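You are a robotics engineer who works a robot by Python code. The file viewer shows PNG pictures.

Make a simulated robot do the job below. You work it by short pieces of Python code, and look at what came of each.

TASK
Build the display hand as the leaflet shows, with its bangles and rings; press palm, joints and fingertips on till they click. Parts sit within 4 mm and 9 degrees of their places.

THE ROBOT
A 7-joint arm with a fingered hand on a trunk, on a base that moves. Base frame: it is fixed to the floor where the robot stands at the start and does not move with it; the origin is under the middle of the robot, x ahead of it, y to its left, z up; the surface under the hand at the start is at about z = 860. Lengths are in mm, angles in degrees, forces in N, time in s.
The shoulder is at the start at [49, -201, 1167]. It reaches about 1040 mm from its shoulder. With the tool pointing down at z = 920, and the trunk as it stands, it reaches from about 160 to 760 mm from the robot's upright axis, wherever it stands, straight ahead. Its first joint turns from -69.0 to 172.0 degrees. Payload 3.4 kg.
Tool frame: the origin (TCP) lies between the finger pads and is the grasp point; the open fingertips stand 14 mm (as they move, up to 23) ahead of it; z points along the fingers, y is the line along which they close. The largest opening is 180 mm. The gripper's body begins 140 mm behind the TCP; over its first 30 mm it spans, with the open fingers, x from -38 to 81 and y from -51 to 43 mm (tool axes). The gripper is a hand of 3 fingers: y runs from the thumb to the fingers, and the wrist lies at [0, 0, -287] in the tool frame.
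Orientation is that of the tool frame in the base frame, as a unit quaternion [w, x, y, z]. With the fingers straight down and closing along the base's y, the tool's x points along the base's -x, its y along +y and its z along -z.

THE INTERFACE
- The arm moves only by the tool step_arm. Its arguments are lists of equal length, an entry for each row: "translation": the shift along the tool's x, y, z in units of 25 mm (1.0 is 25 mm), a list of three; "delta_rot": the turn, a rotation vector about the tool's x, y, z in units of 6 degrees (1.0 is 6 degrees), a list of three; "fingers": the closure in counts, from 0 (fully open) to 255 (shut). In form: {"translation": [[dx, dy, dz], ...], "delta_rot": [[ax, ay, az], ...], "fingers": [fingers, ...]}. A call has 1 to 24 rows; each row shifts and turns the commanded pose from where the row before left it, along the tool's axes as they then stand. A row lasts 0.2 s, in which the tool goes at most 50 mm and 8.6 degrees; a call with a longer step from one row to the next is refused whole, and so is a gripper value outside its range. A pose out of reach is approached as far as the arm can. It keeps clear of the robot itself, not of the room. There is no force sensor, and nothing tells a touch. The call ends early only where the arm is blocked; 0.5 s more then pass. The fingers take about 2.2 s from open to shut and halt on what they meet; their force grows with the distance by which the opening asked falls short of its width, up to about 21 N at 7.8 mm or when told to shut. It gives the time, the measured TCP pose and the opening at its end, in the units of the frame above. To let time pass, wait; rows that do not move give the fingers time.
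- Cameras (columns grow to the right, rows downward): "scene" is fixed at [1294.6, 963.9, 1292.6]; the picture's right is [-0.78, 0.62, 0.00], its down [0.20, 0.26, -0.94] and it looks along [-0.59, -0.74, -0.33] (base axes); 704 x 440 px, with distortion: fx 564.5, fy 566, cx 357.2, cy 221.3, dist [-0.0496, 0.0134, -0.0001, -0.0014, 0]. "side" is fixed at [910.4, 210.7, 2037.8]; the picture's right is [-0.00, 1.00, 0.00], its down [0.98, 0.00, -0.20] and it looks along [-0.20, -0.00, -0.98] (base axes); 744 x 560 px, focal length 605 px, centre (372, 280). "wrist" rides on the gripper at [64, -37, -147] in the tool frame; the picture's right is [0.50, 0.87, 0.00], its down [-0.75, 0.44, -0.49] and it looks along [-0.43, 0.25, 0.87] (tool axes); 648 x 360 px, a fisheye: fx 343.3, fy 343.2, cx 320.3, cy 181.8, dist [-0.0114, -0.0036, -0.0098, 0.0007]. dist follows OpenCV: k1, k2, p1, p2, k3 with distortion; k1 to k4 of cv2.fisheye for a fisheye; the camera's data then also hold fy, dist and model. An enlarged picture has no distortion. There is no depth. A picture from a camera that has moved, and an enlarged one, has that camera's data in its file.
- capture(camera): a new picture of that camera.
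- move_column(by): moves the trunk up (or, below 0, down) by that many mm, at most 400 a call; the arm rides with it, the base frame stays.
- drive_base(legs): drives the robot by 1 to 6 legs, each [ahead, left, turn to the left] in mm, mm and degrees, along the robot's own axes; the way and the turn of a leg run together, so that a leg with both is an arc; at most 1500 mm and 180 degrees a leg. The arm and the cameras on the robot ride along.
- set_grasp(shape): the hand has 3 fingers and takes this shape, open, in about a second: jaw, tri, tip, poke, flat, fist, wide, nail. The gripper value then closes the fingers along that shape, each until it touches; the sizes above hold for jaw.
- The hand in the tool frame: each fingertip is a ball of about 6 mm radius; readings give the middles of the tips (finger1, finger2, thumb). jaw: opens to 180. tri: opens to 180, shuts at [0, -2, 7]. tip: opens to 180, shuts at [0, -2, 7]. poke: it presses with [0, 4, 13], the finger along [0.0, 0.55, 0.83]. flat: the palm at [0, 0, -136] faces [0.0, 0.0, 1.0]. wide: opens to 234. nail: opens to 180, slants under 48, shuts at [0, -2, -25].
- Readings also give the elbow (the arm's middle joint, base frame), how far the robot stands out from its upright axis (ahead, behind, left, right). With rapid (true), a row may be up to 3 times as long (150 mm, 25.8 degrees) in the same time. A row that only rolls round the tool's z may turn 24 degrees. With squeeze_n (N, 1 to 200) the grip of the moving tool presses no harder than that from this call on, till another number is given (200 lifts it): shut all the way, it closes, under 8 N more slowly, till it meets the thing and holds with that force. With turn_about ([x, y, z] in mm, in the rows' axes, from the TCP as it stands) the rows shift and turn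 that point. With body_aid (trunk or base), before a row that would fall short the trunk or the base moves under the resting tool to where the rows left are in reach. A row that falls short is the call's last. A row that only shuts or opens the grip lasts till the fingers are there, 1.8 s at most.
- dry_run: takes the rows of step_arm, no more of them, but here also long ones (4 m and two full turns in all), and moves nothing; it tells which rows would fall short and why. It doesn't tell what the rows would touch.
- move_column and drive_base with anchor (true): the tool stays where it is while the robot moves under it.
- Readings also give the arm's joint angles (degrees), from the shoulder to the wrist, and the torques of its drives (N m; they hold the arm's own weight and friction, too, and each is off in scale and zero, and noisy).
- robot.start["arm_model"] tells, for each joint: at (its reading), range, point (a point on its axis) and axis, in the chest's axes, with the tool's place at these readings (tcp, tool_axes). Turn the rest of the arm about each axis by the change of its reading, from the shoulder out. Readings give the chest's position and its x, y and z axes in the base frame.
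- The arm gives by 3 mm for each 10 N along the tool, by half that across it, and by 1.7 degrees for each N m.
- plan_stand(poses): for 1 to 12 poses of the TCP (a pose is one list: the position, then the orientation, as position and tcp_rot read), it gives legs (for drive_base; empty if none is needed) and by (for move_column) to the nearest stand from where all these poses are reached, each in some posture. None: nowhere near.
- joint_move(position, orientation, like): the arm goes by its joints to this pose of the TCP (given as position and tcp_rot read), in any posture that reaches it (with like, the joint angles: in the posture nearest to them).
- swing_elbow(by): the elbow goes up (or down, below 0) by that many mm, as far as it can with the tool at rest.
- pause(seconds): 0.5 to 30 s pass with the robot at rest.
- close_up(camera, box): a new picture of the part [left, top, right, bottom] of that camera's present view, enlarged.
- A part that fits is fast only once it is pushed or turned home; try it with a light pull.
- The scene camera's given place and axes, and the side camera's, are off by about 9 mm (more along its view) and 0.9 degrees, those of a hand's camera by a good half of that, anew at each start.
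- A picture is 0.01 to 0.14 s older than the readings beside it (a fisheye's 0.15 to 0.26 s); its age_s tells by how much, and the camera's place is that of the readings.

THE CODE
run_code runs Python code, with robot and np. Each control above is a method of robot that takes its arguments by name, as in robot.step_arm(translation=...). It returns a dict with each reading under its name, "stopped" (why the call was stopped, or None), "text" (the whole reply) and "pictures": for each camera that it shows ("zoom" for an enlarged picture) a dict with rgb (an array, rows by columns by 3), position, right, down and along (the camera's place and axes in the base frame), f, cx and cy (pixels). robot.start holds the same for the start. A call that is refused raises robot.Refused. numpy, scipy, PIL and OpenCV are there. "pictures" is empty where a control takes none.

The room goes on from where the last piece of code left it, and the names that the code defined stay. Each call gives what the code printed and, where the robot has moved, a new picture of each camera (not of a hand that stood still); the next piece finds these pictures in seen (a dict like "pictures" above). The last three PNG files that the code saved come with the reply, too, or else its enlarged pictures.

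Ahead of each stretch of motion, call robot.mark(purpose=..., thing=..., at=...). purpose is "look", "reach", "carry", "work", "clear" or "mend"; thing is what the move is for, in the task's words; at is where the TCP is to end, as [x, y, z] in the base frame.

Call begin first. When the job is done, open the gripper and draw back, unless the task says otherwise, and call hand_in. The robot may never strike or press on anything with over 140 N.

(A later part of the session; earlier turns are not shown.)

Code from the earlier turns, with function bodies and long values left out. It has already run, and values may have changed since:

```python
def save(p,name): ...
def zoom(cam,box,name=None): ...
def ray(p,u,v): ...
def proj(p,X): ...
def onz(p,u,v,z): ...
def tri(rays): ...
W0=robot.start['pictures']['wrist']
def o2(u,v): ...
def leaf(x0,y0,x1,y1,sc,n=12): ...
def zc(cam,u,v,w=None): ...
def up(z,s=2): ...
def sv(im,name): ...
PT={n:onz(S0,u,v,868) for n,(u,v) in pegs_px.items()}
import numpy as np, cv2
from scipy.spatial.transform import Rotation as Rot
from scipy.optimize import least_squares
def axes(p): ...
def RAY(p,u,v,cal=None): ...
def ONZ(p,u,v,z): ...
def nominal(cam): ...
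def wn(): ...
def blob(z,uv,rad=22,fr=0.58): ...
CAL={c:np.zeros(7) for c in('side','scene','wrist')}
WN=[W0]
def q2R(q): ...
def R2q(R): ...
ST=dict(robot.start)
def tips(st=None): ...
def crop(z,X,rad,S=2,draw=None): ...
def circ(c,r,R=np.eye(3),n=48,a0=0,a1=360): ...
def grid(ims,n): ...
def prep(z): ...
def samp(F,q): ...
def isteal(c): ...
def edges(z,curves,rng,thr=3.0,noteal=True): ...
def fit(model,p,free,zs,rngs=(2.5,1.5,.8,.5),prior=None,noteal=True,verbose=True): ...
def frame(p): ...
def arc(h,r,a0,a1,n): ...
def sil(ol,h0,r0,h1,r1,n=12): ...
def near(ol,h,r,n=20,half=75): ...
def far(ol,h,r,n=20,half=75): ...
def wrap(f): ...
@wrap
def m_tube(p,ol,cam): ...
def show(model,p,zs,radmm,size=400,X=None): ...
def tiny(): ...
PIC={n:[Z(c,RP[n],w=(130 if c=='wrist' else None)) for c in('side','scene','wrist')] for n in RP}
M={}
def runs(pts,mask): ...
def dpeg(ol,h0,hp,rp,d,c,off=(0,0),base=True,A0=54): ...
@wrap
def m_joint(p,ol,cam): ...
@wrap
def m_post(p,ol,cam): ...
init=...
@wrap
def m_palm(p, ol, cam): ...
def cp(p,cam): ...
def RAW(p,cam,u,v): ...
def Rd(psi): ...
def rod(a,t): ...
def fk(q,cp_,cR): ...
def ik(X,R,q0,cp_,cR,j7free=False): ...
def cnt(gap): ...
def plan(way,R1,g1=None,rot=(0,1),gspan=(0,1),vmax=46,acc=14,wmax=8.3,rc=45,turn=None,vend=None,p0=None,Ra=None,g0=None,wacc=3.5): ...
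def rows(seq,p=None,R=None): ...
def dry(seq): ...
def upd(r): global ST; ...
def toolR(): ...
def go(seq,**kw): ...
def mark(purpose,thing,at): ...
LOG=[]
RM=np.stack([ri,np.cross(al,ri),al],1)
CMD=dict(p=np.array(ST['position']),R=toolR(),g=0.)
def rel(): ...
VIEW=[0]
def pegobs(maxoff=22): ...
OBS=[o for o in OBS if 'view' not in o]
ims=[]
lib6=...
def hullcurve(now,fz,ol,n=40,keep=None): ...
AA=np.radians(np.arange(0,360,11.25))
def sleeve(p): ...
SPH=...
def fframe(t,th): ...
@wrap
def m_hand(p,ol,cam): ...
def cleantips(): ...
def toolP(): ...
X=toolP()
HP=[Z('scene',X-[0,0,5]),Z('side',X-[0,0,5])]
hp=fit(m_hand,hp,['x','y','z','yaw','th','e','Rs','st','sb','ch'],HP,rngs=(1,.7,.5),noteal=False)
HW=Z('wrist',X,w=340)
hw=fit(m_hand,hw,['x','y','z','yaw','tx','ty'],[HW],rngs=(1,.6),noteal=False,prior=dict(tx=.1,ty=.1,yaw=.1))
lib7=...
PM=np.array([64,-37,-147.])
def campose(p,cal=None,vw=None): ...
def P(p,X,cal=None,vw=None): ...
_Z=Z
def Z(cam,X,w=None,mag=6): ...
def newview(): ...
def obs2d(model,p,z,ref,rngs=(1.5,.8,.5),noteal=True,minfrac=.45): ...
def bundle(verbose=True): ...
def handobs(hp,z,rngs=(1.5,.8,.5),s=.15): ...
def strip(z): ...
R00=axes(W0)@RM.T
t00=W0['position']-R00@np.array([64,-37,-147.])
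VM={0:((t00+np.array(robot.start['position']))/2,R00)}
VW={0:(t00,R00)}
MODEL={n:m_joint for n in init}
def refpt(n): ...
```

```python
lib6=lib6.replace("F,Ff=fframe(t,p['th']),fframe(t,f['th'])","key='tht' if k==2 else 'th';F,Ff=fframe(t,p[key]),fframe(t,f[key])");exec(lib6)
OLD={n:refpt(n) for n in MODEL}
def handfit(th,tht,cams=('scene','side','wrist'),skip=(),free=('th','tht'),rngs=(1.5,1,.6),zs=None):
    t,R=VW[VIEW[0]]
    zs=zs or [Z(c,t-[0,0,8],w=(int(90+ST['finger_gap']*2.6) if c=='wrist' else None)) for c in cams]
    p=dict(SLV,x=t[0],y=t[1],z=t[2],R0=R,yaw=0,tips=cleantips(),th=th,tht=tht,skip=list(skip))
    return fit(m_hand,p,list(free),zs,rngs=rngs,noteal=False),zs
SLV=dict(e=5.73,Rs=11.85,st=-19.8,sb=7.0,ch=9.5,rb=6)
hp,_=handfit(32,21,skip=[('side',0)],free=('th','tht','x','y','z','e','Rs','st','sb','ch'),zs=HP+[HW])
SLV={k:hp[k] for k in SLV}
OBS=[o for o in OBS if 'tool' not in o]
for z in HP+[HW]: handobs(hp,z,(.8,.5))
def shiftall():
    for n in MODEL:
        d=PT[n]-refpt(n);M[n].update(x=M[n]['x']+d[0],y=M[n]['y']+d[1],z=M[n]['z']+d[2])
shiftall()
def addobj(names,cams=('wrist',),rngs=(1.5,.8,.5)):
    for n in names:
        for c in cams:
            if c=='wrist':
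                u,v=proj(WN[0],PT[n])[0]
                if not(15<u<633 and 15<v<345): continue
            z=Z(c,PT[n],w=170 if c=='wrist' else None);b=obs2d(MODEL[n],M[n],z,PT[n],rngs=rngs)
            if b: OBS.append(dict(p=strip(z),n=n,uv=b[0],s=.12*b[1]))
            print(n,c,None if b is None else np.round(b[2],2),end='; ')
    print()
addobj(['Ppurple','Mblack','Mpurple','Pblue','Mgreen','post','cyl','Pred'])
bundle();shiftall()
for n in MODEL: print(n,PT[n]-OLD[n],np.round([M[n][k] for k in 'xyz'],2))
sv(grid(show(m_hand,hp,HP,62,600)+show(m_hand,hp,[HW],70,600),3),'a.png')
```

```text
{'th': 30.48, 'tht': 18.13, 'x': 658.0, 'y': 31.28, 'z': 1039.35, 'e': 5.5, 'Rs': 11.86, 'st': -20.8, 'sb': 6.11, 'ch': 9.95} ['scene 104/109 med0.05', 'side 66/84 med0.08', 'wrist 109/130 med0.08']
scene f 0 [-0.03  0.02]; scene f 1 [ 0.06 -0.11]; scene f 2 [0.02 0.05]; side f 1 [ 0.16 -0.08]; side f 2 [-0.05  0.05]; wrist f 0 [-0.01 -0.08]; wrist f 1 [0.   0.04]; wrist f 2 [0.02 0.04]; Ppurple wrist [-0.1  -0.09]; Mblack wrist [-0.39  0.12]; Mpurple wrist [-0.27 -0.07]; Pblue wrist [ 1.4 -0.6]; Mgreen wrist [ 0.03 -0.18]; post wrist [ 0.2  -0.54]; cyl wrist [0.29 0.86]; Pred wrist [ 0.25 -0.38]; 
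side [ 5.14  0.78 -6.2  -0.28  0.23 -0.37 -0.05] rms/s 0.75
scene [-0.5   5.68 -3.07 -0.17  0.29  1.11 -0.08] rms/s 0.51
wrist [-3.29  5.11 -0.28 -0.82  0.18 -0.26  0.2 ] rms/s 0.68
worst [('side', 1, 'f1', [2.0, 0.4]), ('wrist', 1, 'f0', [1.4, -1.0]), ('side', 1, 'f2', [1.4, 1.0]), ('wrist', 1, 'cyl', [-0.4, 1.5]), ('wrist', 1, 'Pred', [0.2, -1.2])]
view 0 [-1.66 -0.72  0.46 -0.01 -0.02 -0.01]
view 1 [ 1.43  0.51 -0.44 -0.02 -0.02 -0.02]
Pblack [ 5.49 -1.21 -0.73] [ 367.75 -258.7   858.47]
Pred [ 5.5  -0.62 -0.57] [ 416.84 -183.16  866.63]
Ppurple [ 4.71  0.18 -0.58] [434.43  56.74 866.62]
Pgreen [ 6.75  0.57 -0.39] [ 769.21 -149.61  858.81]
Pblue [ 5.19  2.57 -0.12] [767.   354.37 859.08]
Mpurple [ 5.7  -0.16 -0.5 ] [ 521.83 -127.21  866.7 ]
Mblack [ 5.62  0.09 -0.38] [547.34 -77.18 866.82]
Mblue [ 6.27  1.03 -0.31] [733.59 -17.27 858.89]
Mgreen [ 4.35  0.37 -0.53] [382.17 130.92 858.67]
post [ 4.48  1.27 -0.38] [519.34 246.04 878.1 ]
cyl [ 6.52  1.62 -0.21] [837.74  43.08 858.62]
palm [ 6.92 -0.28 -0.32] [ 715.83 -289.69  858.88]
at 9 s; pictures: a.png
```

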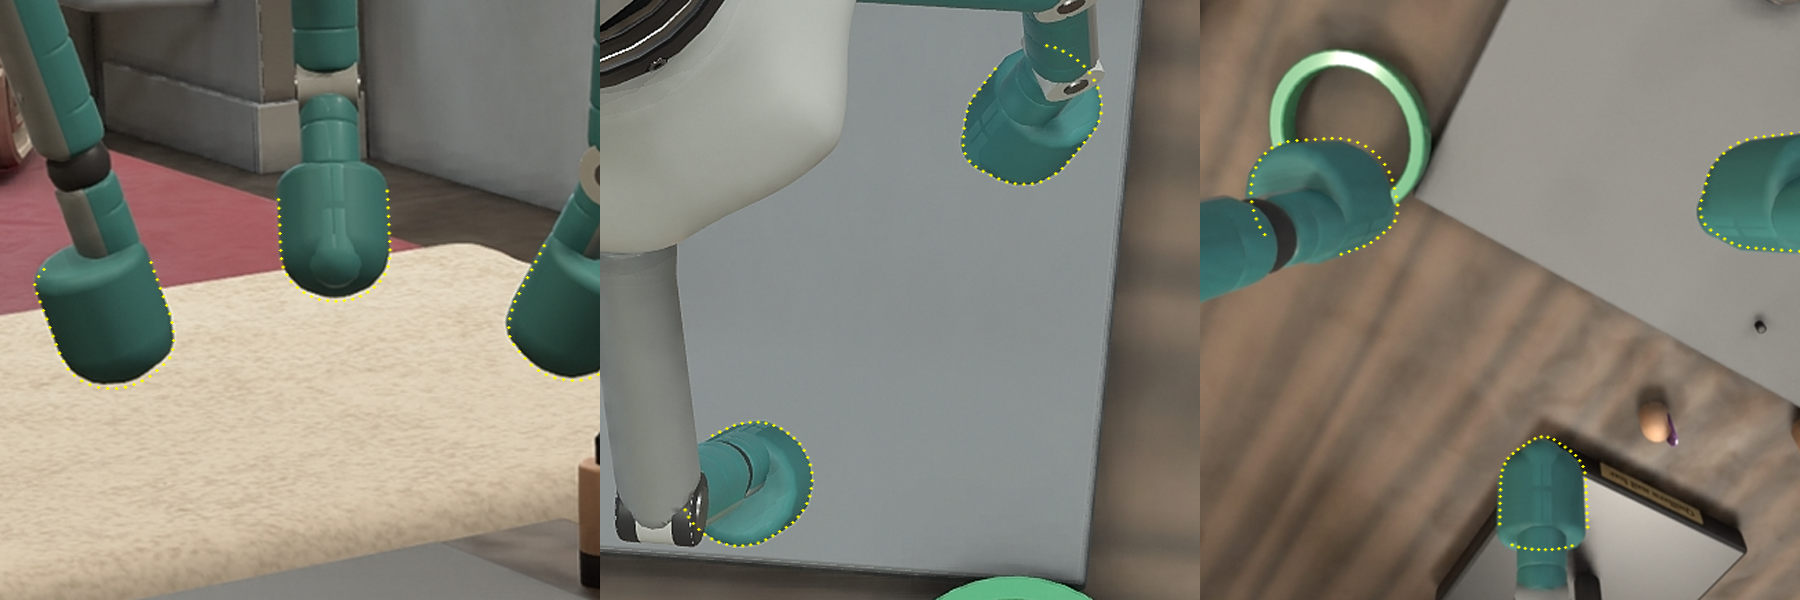

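```python
_upd=upd
def upd(r):
    _upd(r);newview()
def tcp(): return VW[VIEW[0]]
CMD.update(p=tcp()[0].copy())
X=np.array([M['cyl']['x'],M['cyl']['y'],895.])
seq=plan([X+[0,0,75],X],Rd(86),cnt(78),rc=60,vend=7);print(len(seq))
mark('reach','wrist piece',X);go(seq)
def handview(th,tht,cams=('scene','side','wrist'),skip=(),add=True):
    hp,zs=handfit(th,tht,cams,skip,free=('th','tht','x','y','z'),rngs=(2.5,1.5,1,.6))
    if add:
        for z in zs: handobs(hp,z,(.8,.5))
        print()
    return hp,zs
hp,zs=handview(31,18.5)
addobj(['cyl','Pblue','post','Ppurple','Mblue'],rngs=(2.5,1.5,.8,.5))
bundle();shiftall()
print(tcp()[0],CMD['p'],[M['cyl'][k] for k in 'xyz'])
sv(grid(show(m_hand,hp,zs,62,500),3),'a.png')
```

```text
11
t 11.6 pos [835.2, 42.2, 897.4] err [-2.54 -0.88  2.4 ] [-0.02  0.08 -0.07] gap 77.2 stop None q [ 98  21 -90  42 -89  92  24]
{'th': 30.85, 'tht': 18.67, 'x': 835.84, 'y': 42.21, 'z': 898.32} ['scene 22/110 med0.16', 'side 9/134 med0.39', 'wrist 92/132 med0.12']
scene f 0 None; scene f 1 None; scene f 2 None; side f 0 None; side f 1 None; side f 2 None; wrist f 0 [-0.32 -0.04]; wrist f 1 [0.01 0.12]; wrist f 2 [ 0.27 -0.17]; 
cyl wrist [-2.82 -2.21]; Ppurple wrist None; Mblue wrist None; 
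side [ 4.77 -0.69 -2.44 -0.28  0.23 -0.38 -0.04] rms/s 0.91
scene [ 0.58  4.88  1.19 -0.17  0.27  1.11 -0.05] rms/s 0.6
wrist [-3.48  4.79  0.45 -0.83  0.2  -0.25  0.19] rms/s 1.28
worst [('wrist', 2, 'f0', [-4.9, -0.7]), ('wrist', 1, 'f0', [3.6, -0.3]), ('wrist', 1, 'f1', [1.4, 2.9]), ('side', 1, 'f1', [3.0, -0.3]), ('wrist', 2, 'f2', [2.0, -1.6])]
view 0 [-1.96 -0.44  0.39 -0.04 -0.01 -0.  ]
view 1 [ 0.21  0.69 -0.29 -0.01 -0.01 -0.01]
view 2 [ 1.37 -0.36 -0.05 -0.   -0.   -0.  ]
[837.33  42.25 896.61] [837.74  43.08 895.  ] [np.float64(835.8737992956671), np.float64(43.232351288045095), np.float64(859.2076244759073)]
at 12 s; pictures: scene, wrist, side, a.png
```

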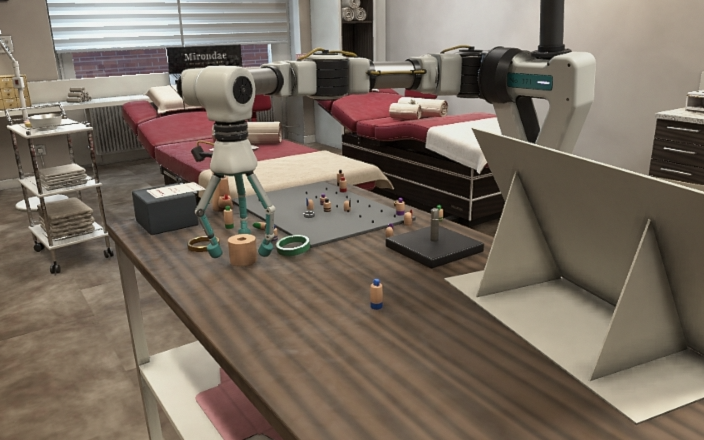

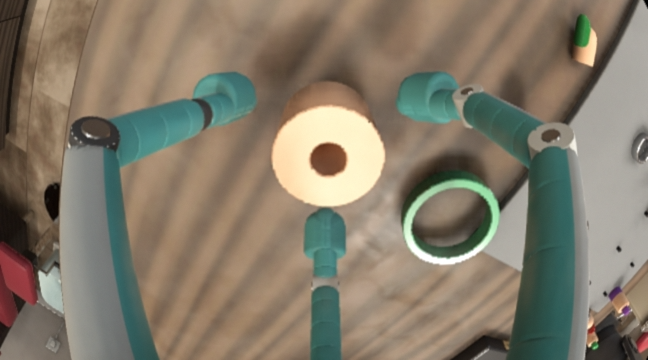

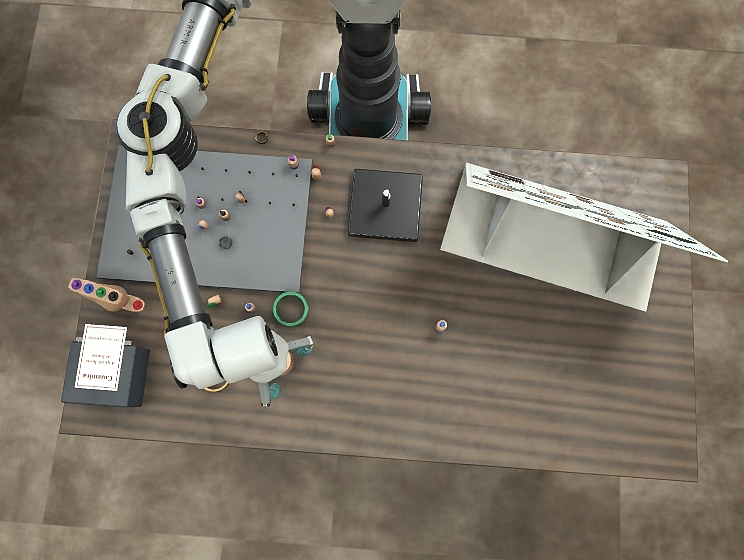

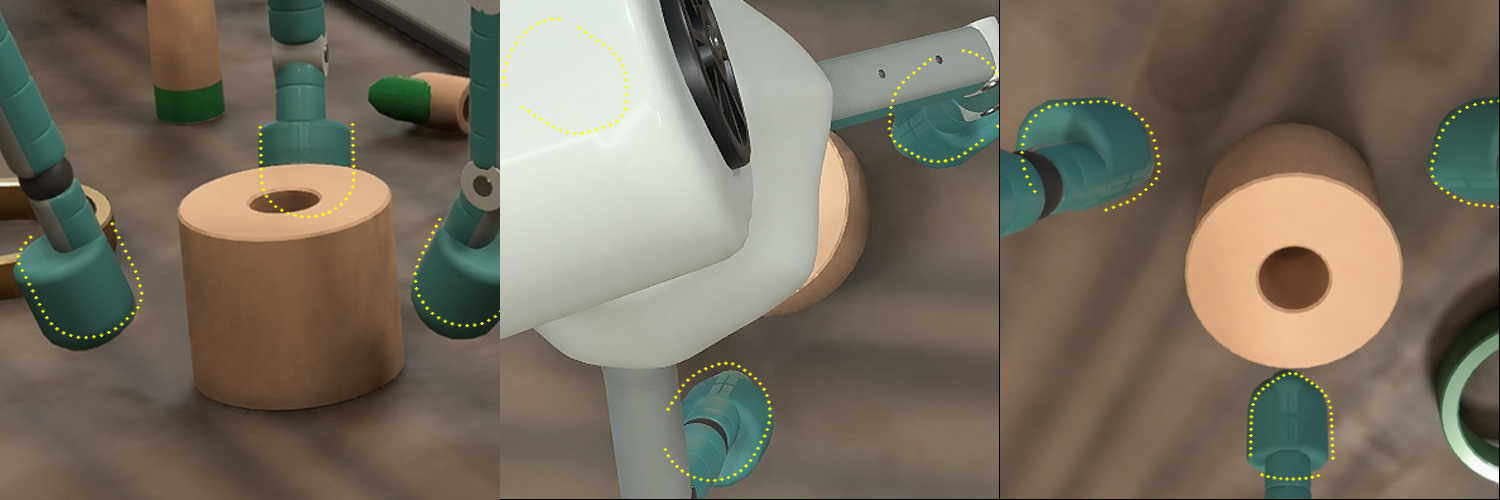

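```python
lib8=r'''
def jfit(items,rngs=(2.5,1.5,.8,.5),hand=True,hprior=(1.2,1.2,.8,.07,.07,.1),verbose=True):
    """items: dicts with m (model), p (parameters), free, zs, optional prior, held (parameters in the tool frame), w.
    The tool pose of the present view is fitted too."""
    v=VIEW[0];t0,Rm=VM[v]
    h=np.r_[VW[v][0]-t0,np.degrees(Rot.from_matrix(VW[v][1]@Rm.T).as_rotvec())]
    def sethand(h): VW[v]=(t0+h[:3],Rot.from_rotvec(np.radians(h[3:])).as_matrix()@Rm)
    for it in items: it['p']=dict(it['p']);it['p0']=dict(it['p']);it.setdefault('free',[])
    def curves(it,q,z,ol):
        cs=it['m'](q,ol,z['cam'])
        if it.get('held'): t,R=VW[z.get('view',v)];cs=[c@R.T+t for c in cs]
        return cs
    for rg in rngs:
        D=[]
        for i,it in enumerate(items):
            it['p']['_fz']={k:a for k,a in it['p'].items() if k!='_fz'}
            for z in it['zs']:
                o,Rc,_=campose(z);ol=o
                if it.get('held'): t,R=VW[z.get('view',v)];ol=(o-t)@R
                cs=curves(it,it['p'],z,ol)
                if not cs: continue
                sc=z['f']/((cs[0][0]-o)@Rc[:,2]);E,N,ok,w=edges(z,cs,max(min(rg,it.get('maxr',9))*sc,2),noteal=it.get('noteal',True))
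                if it.get('mask'): ok&=it['mask'](z,np.vstack(cs))
                D.append([i,z,ol,sc,E,N,ok,w*it.get('w',1),None,None])
        def unpack(x):
            k=6 if hand else 0;qs=[]
            if hand: sethand(x[:6])
            for it in items:
                q=dict(it['p']);n=len(it['free']);q.update(zip(it['free'],x[k:k+n]));k+=n;qs.append(q)
            return qs
        def one(d,qs):
            i,z,ol,sc,E,N,ok,w=d[:8];it=items[i];key=tuple(qs[i][k] for k in it['free'])
            if d[8]!=key: d[8]=key;d[9]=np.vstack(it['m'](qs[i],ol,z['cam']))
            X=d[9]
            if it.get('held'): t,R=VW[z.get('view',v)];X=X@R.T+t
            return ((P(z,X)-E)*N).sum(1)/sc
        def res(x):
            qs=unpack(x);r=[]
            for d in D:
                e=one(d,qs)[d[6]];fs=max(rg/4,.12);r.append(np.sign(e)*fs*np.sqrt(np.log1p((e/fs)**2))*d[7][d[6]])
            if hand: r.append(x[:6]/np.array(hprior)*.3)
            for it,q in zip(items,qs): r.append(np.array([(q[k]-it['p0'][k])/it.get('prior',{}).get(k,30)*.3 for k in it['free']]))
            return np.concatenate(r)
        x0=np.array((list(h) if hand else [])+[it['p'][k] for it in items for k in it['free']],float)
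        off=x0-1.0
        s=least_squares(lambda y:res(y+off),np.ones(len(x0)),max_nfev=15,diff_step=1e-4)
        x=s.x+off;qs=unpack(x)
        if hand: h=x[:6]
        for it,q in zip(items,qs): it['p']={k:(float(a) if isinstance(a,np.floating) else a) for k,a in q.items()}
    if verbose:
        if hand: print('tool',VW[v][0],'-cmd',VW[v][0]-CMD['p'],np.degrees(Rot.from_matrix(VW[v][1]@CMD['R'].T).as_rotvec()),'-read',h)
        for i,it in enumerate(items):
            info=[]
            for d in D:
                if d[0]==i: e=abs(one(d,qs));ok=d[6];info.append('%s %d/%d %.2f'%(d[1]['cam'][:2],(ok&(e<.3)).sum(),len(ok),np.median(e[ok]) if ok.any() else -1))
            print(' ',it.get('n',''),{k:round(it['p'][k],2) for k in it['free']},info)
    for it in items: it['p'].pop('_fz',None)
    return items
def showi(items,zs,X,radmm,size=500):
    ims=[];cols=[(255,255,0),(0,255,255),(255,0,255),(255,128,0),(255,255,255),(0,255,0)]
    for z in zs:
        o,Rc,_=campose(z);dr=[]
        for i,it in enumerate(items):
            if not any(z is y for y in it['zs']): continue
            if it.get('held'):
                t,R=VW[z.get('view',VIEW[0])];cs=[c@R.T+t for c in it['m'](it['p'],(o-t)@R,z['cam'])]
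            else: cs=it['m'](it['p'],o,z['cam'])
            dr+=[(c,cols[i%6]) for c in cs]
        rad=int(radmm*z['f']/((X-o)@Rc[:,2]));ims.append(crop(z,X,rad,size/2/rad,draw=dr))
    return ims
def tilts(r):
    return float(np.interp(r,TT[0],TT[1])),float(np.interp(r,TT[0],TT[2]))
def handitem(zs,skip=(),free=('th','tht')):
    t=np.array(ST['fingertips'],float);r=np.hypot(t[:,0],t[:,1])
    return dict(n='hand',m=m_hand,p=dict(SLV,x=0,y=0,z=0,tips=t,th=tilts(r[:2].mean())[0],tht=tilts(r[2])[1],skip=list(skip)),free=list(free),zs=zs,held=True,noteal=False,prior=dict(th=3,tht=3),w=.6)
def item(n,zs,free=(),**k): return dict(n=n,m=MODEL[n],p=M[n],free=list(free),zs=zs,**k)
'''
exec(lib8);TT=[[6,46,96],[46,30.5,0],[32,18.2,-5]]
OBS=[o for o in OBS if o['p'].get('view',0)!=2]
for o in OBS:
    if 'tool' in o: o['s']*=1.5
bundle(False);shiftall();VW[2]=(VM[2][0]+[2,0,-2],VM[2][1])
its=jfit([handitem(zs,skip=[('side',0),('scene',0)],free=('th','tht')),item('cyl',[zs[2]])],rngs=(3,2,1.2,.8,.5))
sv(grid(showi(its,zs,tcp()[0]-[0,0,8],62),3),'a.png');print(ST['fingertips'])
```

```text
tool [838.89  42.11 895.38] -cmd [ 1.15 -0.97  0.38] [-0.03  0.07 -0.11] -read [ 2.93 -0.5  -1.28 -0.01 -0.01 -0.04]
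  hand {'th': 33.38, 'tht': 20.26} ['sc 36/75 0.29', 'si 38/89 0.24', 'wr 68/132 0.17']
  cyl {} ['wr 96/114 0.07']
[[38.7, 22.3, 8.4], [-39.2, 23.0, 7.8], [-0.5, -45.0, 7.7]]
at 12 s; pictures: a.png
```

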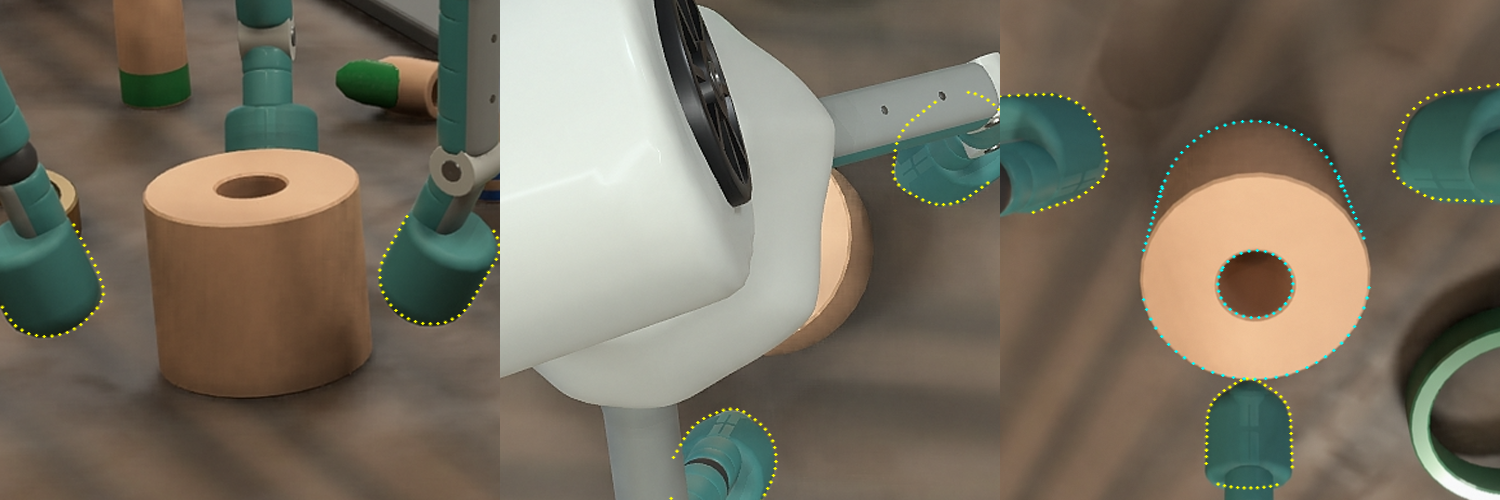

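```python
for z in zs: handobs(dict(its[0]['p'],x=tcp()[0][0],y=tcp()[0][1],z=tcp()[0][2],R0=tcp()[1]),z,(.8,.5),s=.25)
b=obs2d(m_tube,M['cyl'],zs[2],PT['cyl'],(.8,.5));OBS.append(dict(p=strip(zs[2]),n='cyl',uv=b[0],s=.1*b[1]))
def grip(g,sq=None,n=1):
    kw={} if sq is None else dict(squeeze_n=sq)
    r=robot.step_arm(translation=[[0,0,0]]*n,delta_rot=[[0,0,0]]*n,fingers=[float(g)]*n,**kw);CMD['g']=float(g);upd(r);print('  tips',r['fingertips']);return r
def keepview():
    v=VIEW[0];VW[v]=(VW[v-1][0].copy(),VW[v-1][1].copy())
def totool(p):
    t,R=tcp();c,Rp=frame(p);c=(c-t)@R;q=dict(p);q.update(x=c[0],y=c[1],z=c[2],R0=R.T@Rp,yaw=0,tx=0,ty=0);return q
def toworld(p):
    t,R=tcp();c,Rp=frame(p);c=R@c+t;Rp=R@Rp;q=dict(p);q.pop('R0',None);zz=Rp[:,2]
    rv=np.cross([0,0,1],zz);rv=rv/max(np.linalg.norm(rv),1e-9)*np.arccos(np.clip(zz[2],-1,1));Ry=Rot.from_rotvec(rv).as_matrix().T@Rp
    q.update(x=c[0],y=c[1],z=c[2],tx=np.degrees(rv[0]),ty=np.degrees(rv[1]),yaw=np.degrees(np.arctan2(Ry[1,0],Ry[0,0])));return q
def pw(p): return np.array([p.get(k,0) for k in('x','y','z','tx','ty','yaw')])
HELD=totool(M['cyl'])
mark('reach','wrist piece',CMD['p'])
grip(255,15);keepview()
t=tcp()[0];zs=[Z('scene',t-[0,0,12]),Z('side',t-[0,0,8]),Z('wrist',t-[0,0,8],w=260)]
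its=jfit([handitem(zs,skip=[('side',0),('scene',0)]),dict(n='held',m=m_tube,p=HELD,free=['x','y','z','tx','ty'],zs=[zs[0],zs[2]],held=True)],rngs=(2,1.2,.8,.5))
HELD=its[1]['p'];print(pw(toworld(HELD)))
sv(grid(showi(its,zs,tcp()[0]-[0,0,8],62),3),'a.png')
```

```text
scene f 1 [ 0.23 -0.54]; scene f 2 [ 0.43 -0.22]; side f 1 [-0.2  -0.38]; side f 2 [ 0.25 -0.56]; wrist f 0 [-0.94 -0.68]; wrist f 1 [ 0.17 -0.59]; wrist f 2 [0.02 0.09]; t 13.5 pos [836.4, 42.8, 895.1] err [-1.34 -0.28  0.1 ] [ 0.05  0.11 -0.04] gap 46.8 stop None q [ 98  21 -90  41 -89  91  24]
  tips [[25.4, 14.9, 6.2], [-24.5, 13.4, 6.8], [-0.3, -28.7, 6.6]]
tool [839.44  41.91 893.42] -cmd [ 1.7  -1.17 -1.58] [ 0.04  0.11 -0.04] -read [ 3.03 -1.08 -1.59 -0.01 -0.   -0.01]
  hand {'th': 36.51, 'tht': 20.4} ['sc 30/74 0.25', 'si 27/89 0.27', 'wr 26/130 0.33']
  held {'x': 0.14, 'y': 1.1, 'z': 34.31, 'tx': -0.25, 'ty': -0.57} ['sc 62/114 0.15', 'wr 82/114 0.05']
[838.28  41.87 859.11  -0.17  -0.54   0.07]
at 14 s; pictures: scene, wrist, side, a.png
```

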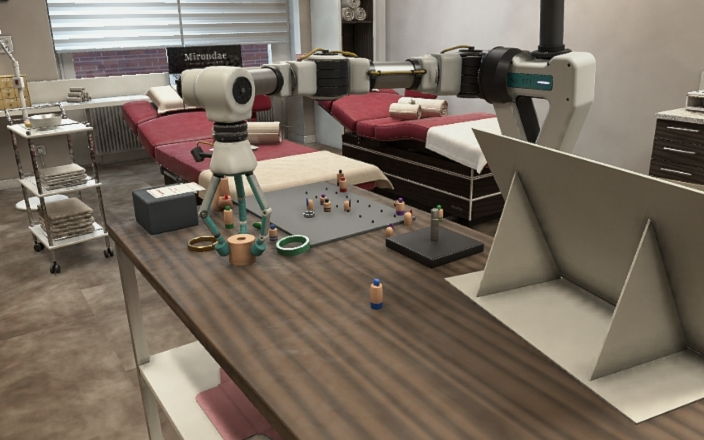

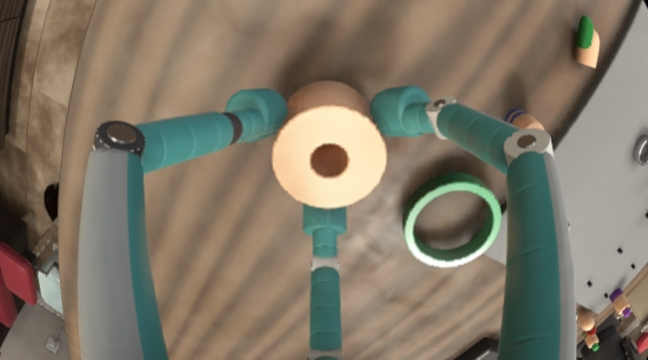

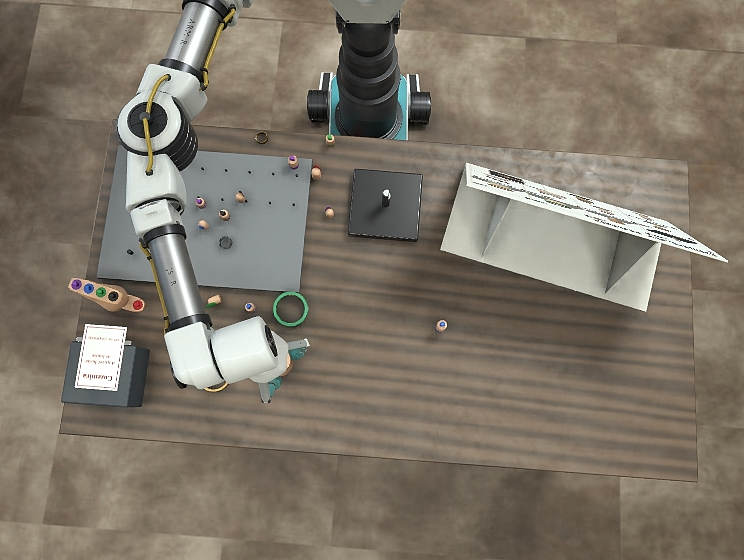

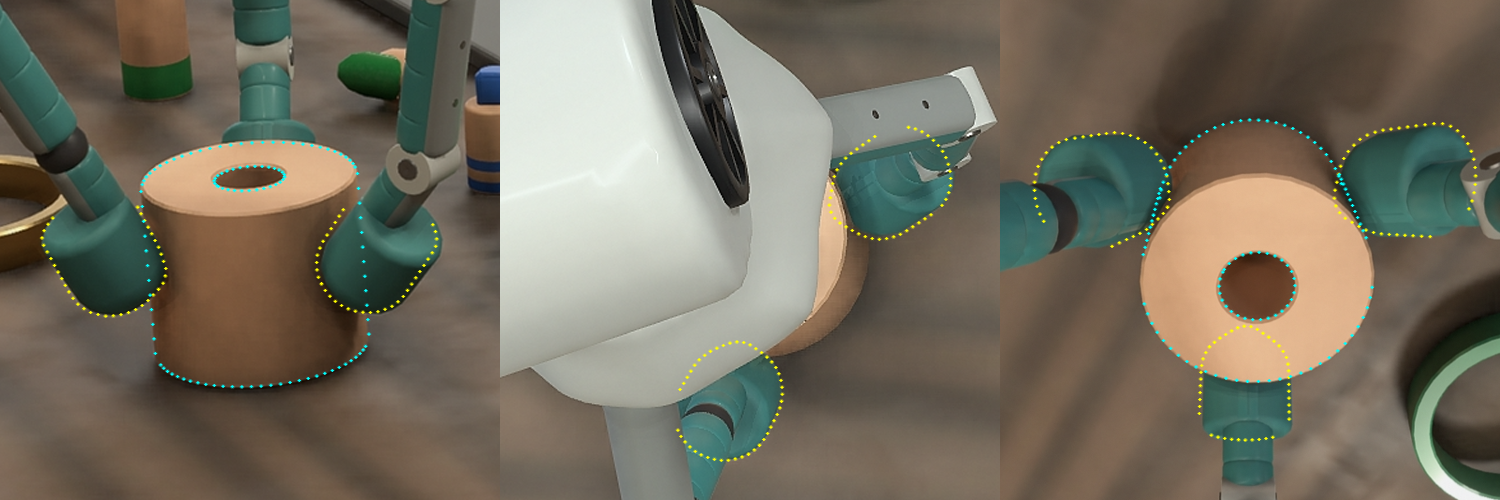

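```python
import time
def settle():
    global ST
    time.sleep(.7);r=robot.capture(camera='wrist');WN[0]=r['pictures']['wrist']
    if 'position' in r and r['position'] is not None: ST={**ST,**{k:v for k,v in r.items() if v is not None and k not in('text',)}}
    return r
def upd(r):
    global ST
    ST=r;p1=np.array(r['position']);c=settle();newview()
    e=VM[VIEW[0]][0]-CMD['p'];er=np.degrees(Rot.from_matrix(toolR()@CMD['R'].T).as_rotvec())
    LOG.append((ST['t'],CMD['p'].copy(),CMD['R'].copy(),VM[VIEW[0]][0],toolR(),ST['joint angles'],ST['joint torques']))
    print('t',r['t'],c.get('t'),'pos',p1,c.get('position'),'cam',toolP(),'err',e,er,'gap',ST['finger_gap'],'stop',r['stopped'],'q',np.round(ST['joint angles']).astype(int))
def aim(held,target,R):
    """TCP that puts the held part's origin at target"""
    return np.array(target,float)-R@frame(held)[0]
p=M['post'];X=aim(HELD,[p['x'],p['y'],p['z']+64.6+8],Rd(86))
seq=plan([CMD['p']+[0,0,110],X+[0,0,35],X],Rd(86),rc=[70,35],vend=7);print(len(seq),X)
mark('carry','wrist piece',X);go(seq)
t=tcp()[0];zs=[Z('scene',t-[0,0,45],w=130),Z('side',t-[0,0,45]),Z('wrist',t-[0,0,25],w=260)]
its=jfit([handitem(zs,skip=[('side',0),('scene',0)]),dict(n='held',m=m_tube,p=HELD,free=['x','y','z','tx','ty'],zs=zs,held=True),item('post',[zs[0]])],rngs=(3,2,1.2,.8,.5))
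HELD=its[1]['p'];print(pw(toworld(HELD)),pw(M['post']))
sv(grid(showi(its,zs,t-[0,0,35],70,600),3),'a.png')
```

```text
16 [520.56 245.81 985.22]
t 17.1 None pos [518.1 247.7 985.3] None cam [518.34 246.98 985.33] err [-2.34  1.53  0.1 ] [ 0.03  0.   -0.16] gap 46.8 stop None q [106  21 -86 103 -79  96  87]
tool [519.67 249.27 984.1 ] -cmd [-0.9   3.45 -1.12] [ 0.02  0.   -0.17] -read [ 1.45  1.92 -1.22 -0.    0.   -0.  ]
  hand {'th': 39.75, 'tht': 22.94} ['sc 39/75 0.25', 'si 19/90 0.41', 'wr 43/131 0.23']
  held {'x': 0.37, 'y': 0.49, 'z': 33.87, 'tx': 0.31, 'ty': -0.53} ['sc 49/114 0.29', 'si 58/114 0.11', 'wr 81/114 0.05']
  post {} ['sc 69/83 0.09']
[519.15 248.94 950.22   0.37  -0.6   -0.06] [519.46 245.75 878.31   0.     0.    85.7 ]
at 17 s; pictures: scene, wrist, side, a.png
```

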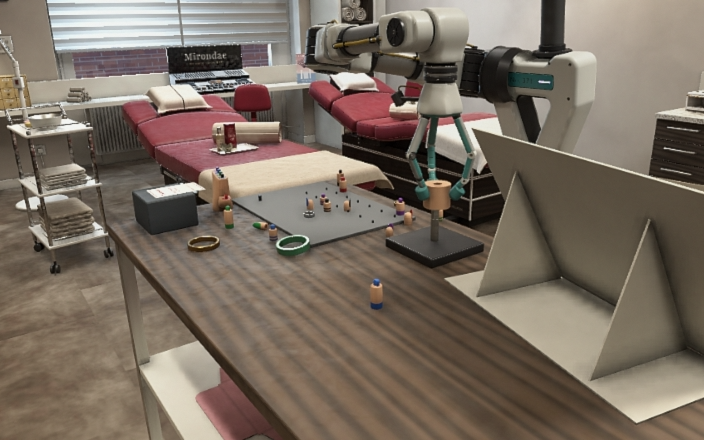

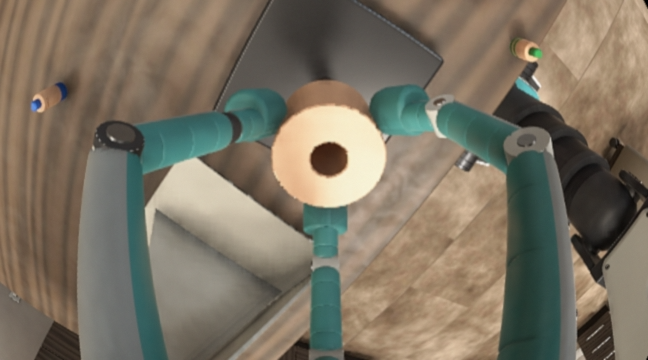

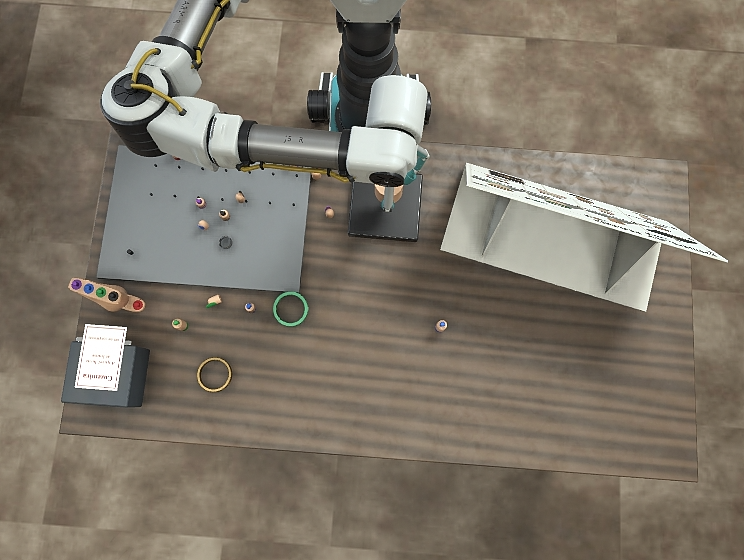

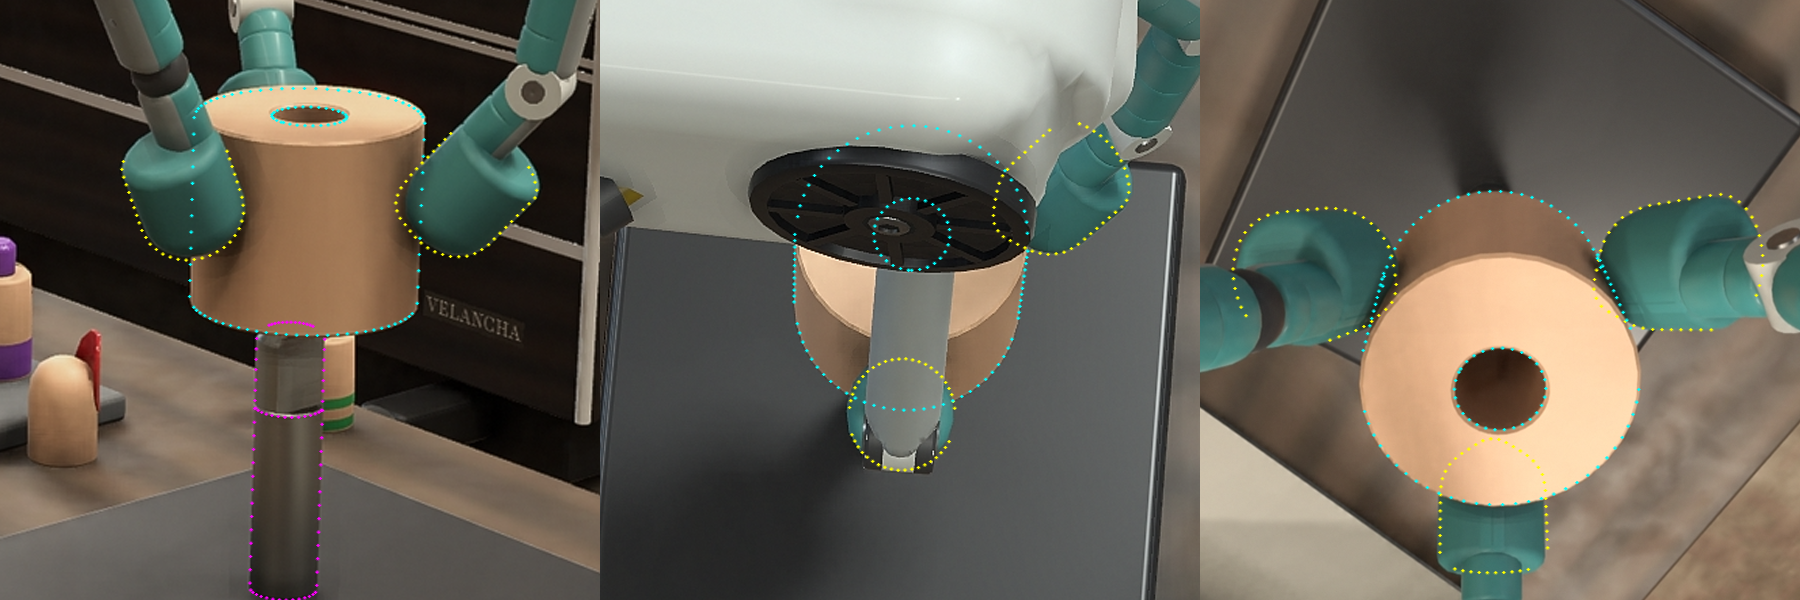

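```python
def addheld(name,model,held,zs,hfrac=.6,s=.1):
    pwld=toworld(held);c,R=frame(pwld);ref=c+R@[0,0,pwld['h']*hfrac];PT[name]=ref
    for z in zs:
        b=obs2d(model,pwld,z,ref,(1.2,.8,.5),minfrac=.35)
        if b: OBS.append(dict(p=strip(z),n=name,uv=b[0],s=s*b[1]))
        print(name,z['cam'],None if b is None else np.round(b[2],2),end='; ')
    print()
addheld('cyl4',m_tube,HELD,zs)
addobj(['Pblue','Mgreen'],rngs=(2.5,1.5,.8,.5))
lib7=lib7.replace("r+=list(x[k0:]/np.tile([.8,.8,.3,.07,.07,.1],len(vs)))","r+=list(x[k0:]/np.concatenate([[3,3,.6,.1,.1,.3] if v==0 else [.7,.7,.4,.07,.07,.1] for v in vs]))")
src=lib7[lib7.index('def bundle'):lib7.index('def handobs')];exec(src)
def rescale():
    shiftall()
bundle();shiftall()
for n in MODEL: print(n,np.round([M[n][k] for k in 'xyz'],2))
print(np.linalg.norm(PT['p6']-PT['p0'])/6, PT['cyl4'],PT['post'])
tiny()
```

```text
cyl4 scene [-0.09 -0.02]; cyl4 side [ 0.03 -0.14]; cyl4 wrist [-0.01 -0.01]; 
Pblue wrist [-2.33  0.98]; Mgreen wrist None; 
side [ 4.89 -2.01 -2.59 -0.29  0.19 -0.5   0.02] rms/s 0.81
scene [ 3.21  4.46  3.56 -0.17  0.15  1.08 -0.1 ] rms/s 0.61
wrist [-3.28  5.13  0.31 -0.79  0.18 -0.44  0.23] rms/s 0.95
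worst [('wrist', 2, 'f0', [-3.5, -2.0]), ('side', 1, 'f1', [2.7, 0.5]), ('wrist', 1, 'f0', [2.1, -0.4]), ('wrist', 2, 'f1', [0.0, -1.9]), ('side', 1, 'f2', [0.8, 1.6])]
view 0 [-2.73 -1.59  0.34  0.05 -0.02 -0.03]
view 1 [-0.46  0.18 -0.15 -0.05  0.06 -0.03]
view 2 [ 0.76 -0.36 -0.65 -0.02 -0.01 -0.06]
view 4 [-0.02  0.13  0.7   0.06 -0.13  0.08]
Pblack [ 367.78 -258.66  859.41]
Pred [ 416.46 -183.35  867.53]
Ppurple [433.42  55.66 867.46]
Pgreen [ 767.31 -149.04  859.78]
Pblue [763.87 352.84 859.88]
Mpurple [ 520.9  -127.35  867.64]
Mblack [546.19 -77.45 867.74]
Mblue [731.53 -17.33 859.87]
Mgreen [381.19 129.4  859.53]
post [517.51 244.39 878.82]
cyl [835.14  43.04 859.51]
palm [ 714.49 -288.69  859.64]
48.3312991540763 [517.04 247.52 977.6 ] [517.51 244.39 910.99]
at 17 s; pictures: a.png
```

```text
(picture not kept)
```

```python
def refit_cache(names,free=('x','y')):
    for n in names: M[n]=fit(MODEL[n],M[n],list(free),PIC[n],rngs=(1,.6,.4),verbose=False)
its=jfit([dict(n='held',m=m_tube,p=HELD,free=['x','y','z','tx','ty'],zs=zs,held=True),handitem(zs,skip=[('side',0),('scene',0)])],rngs=(1.2,.8,.5));HELD=its[0]['p']
w=toworld(HELD);print(pw(w),pw(M['post']))
d=np.array([M['post']['x']-w['x'],M['post']['y']-w['y'],-6.]);print(d)
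X=CMD['p']+d
mark('carry','wrist piece',X);go(plan([X],CMD['R'],acc=4))
t=tcp()[0];zs=[Z('scene',t-[0,0,45],w=130),Z('side',t-[0,0,45]),Z('wrist',t-[0,0,25],w=260)]
its=jfit([dict(n='held',m=m_tube,p=HELD,free=['x','y','z'],zs=zs,held=True),handitem(zs,skip=[('side',0),('scene',0)]),item('post',[zs[0]])],rngs=(2,1.2,.8,.5))
HELD=its[0]['p'];print(pw(toworld(HELD)),pw(M['post']))
sv(grid(showi(its,zs[:2],t-[0,0,35],60,500),3),'a.png')
```

```text
tool [517.76 247.95 984.57] -cmd [-2.8   2.13 -0.65] [ 0.02  0.01 -0.17] -read [-0.46  0.61 -0.74 -0.    0.   -0.  ]
  held {'x': 0.35, 'y': 0.57, 'z': 34.05, 'tx': 0.37, 'ty': -0.5} ['sc 58/114 0.19', 'si 57/114 0.11', 'wr 79/114 0.06']
  hand {'th': 40.27, 'tht': 22.46} ['sc 43/75 0.26', 'si 24/90 0.33', 'wr 51/131 0.18']
[517.16 247.66 950.53   0.43  -0.57  -0.06] [517.51 244.39 878.82   0.     0.    85.7 ]
[ 0.35 -3.27 -6.  ]
t 18.0 None pos [519.8 243.2 979.1] None cam [519.26 243.57 979.63] err [-1.38  0.84  0.15] [-0.07  0.02 -0.05] gap 46.8 stop None q [106  22 -86 103 -79  95  86]
tool [518.4  243.8  979.04] -cmd [-2.52  1.26 -0.18] [-0.06  0.02 -0.05] -read [-1.14  0.41 -0.32  0.01  0.   -0.  ]
  held {'x': 0.33, 'y': 0.55, 'z': 34.12} ['sc 57/114 0.18', 'si 62/114 0.13', 'wr 80/114 0.06']
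  hand {'th': 40.2, 'tht': 22.4} ['sc 43/75 0.24', 'si 28/90 0.32', 'wr 51/131 0.20']
  post {} ['sc 59/83 0.07']
[517.81 243.48 944.92   0.35  -0.55   0.06] [517.51 244.39 878.82   0.     0.    85.7 ]
at 18 s; pictures: scene, wrist, side, a.png
```

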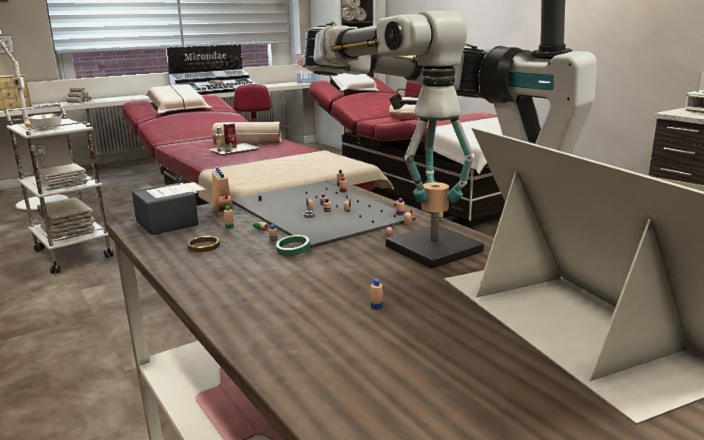

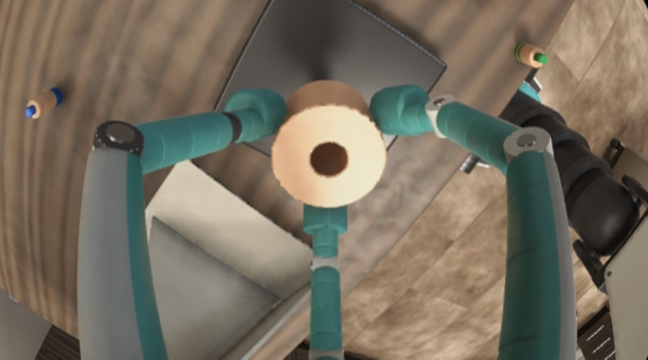

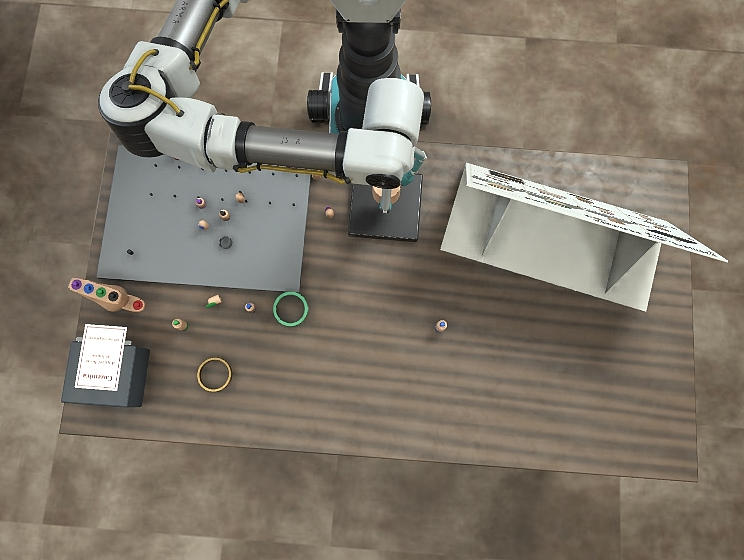

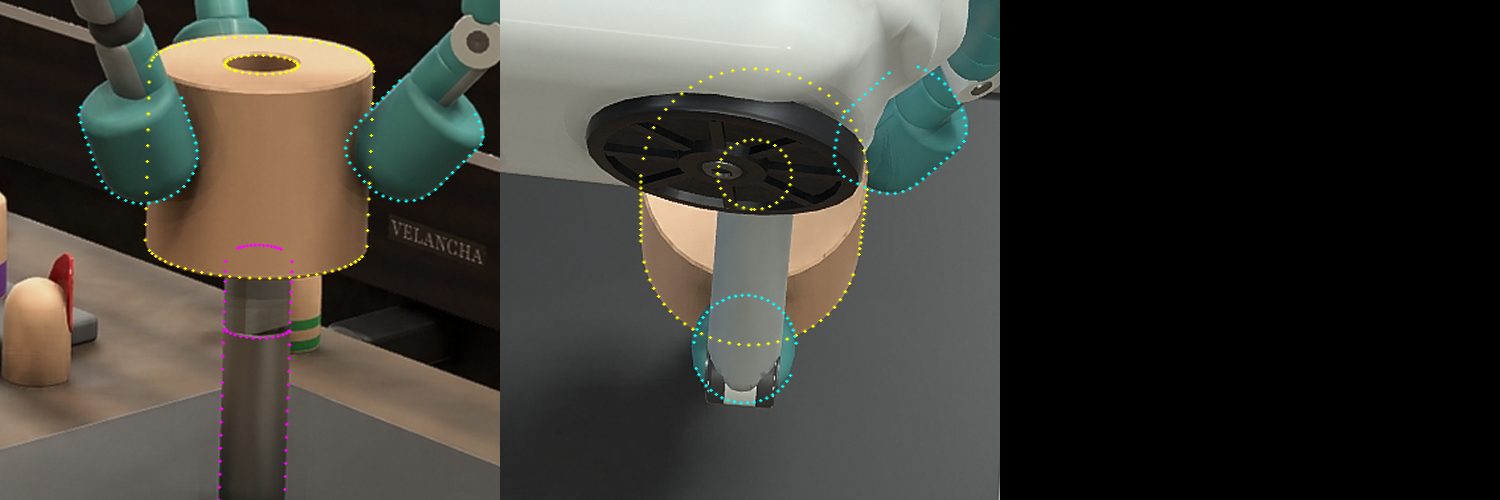

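```python
w=toworld(HELD);dz=M['post']['z']-w['z']
A=CMD['p']+[-.2,.6,-3];X=A+[0,0,dz+3-.3]
mark('carry','wrist piece',X)
go([(A,CMD['R'],255.),(A-[0,0,3],CMD['R'],255.),(A-[0,0,7],CMD['R'],255.)]+plan([X],CMD['R'],p0=A-[0,0,7],vmax=14,acc=6,vend=3))
print(ST['joint torques'])
t=tcp()[0];zs=[Z('scene',t-[0,0,15],w=130),Z('side',t-[0,0,25]),Z('wrist',t-[0,0,25],w=260)]
its=jfit([dict(n='held',m=m_tube,p=HELD,free=['x','y','z'],zs=zs,held=True),handitem(zs,skip=[('side',0),('scene',0)])],rngs=(2,1.2,.8,.5))
HELD=its[0]['p'];print(pw(toworld(HELD)),pw(M['post']))
sv(grid(showi(its,zs[:1],t-[0,0,15],60,500),1),'a.png')
```

```text
t 20.4 None pos [519.4 244.2 913.7] None cam [518.98 244.92 913.57] err [-1.52  1.42  0.82] [ 0.06  0.18 -0.08] gap 47.2 stop None q [100  22 -90 105 -85  91  87]
[21.45, -1.32, 7.31, -0.68, 0.6, 0.75, -0.07]
tool [517.99 245.08 912.89] -cmd [-2.72  1.94  0.07] [ 0.05  0.19 -0.09] -read [-1.2   0.52 -0.75 -0.01  0.01 -0.01]
  held {'x': 0.52, 'y': -0.41, 'z': 32.78} ['sc 52/114 0.23', 'si 37/114 0.13', 'wr 57/114 0.09']
  hand {'th': 39.77, 'tht': 23.97} ['sc 46/74 0.16', 'si 25/88 0.32', 'wr 56/131 0.19']
[518.25 244.56 880.11   0.45  -0.38   0.02] [517.51 244.39 878.82   0.     0.    85.7 ]
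at 20 s; pictures: scene, wrist, side, a.png
```

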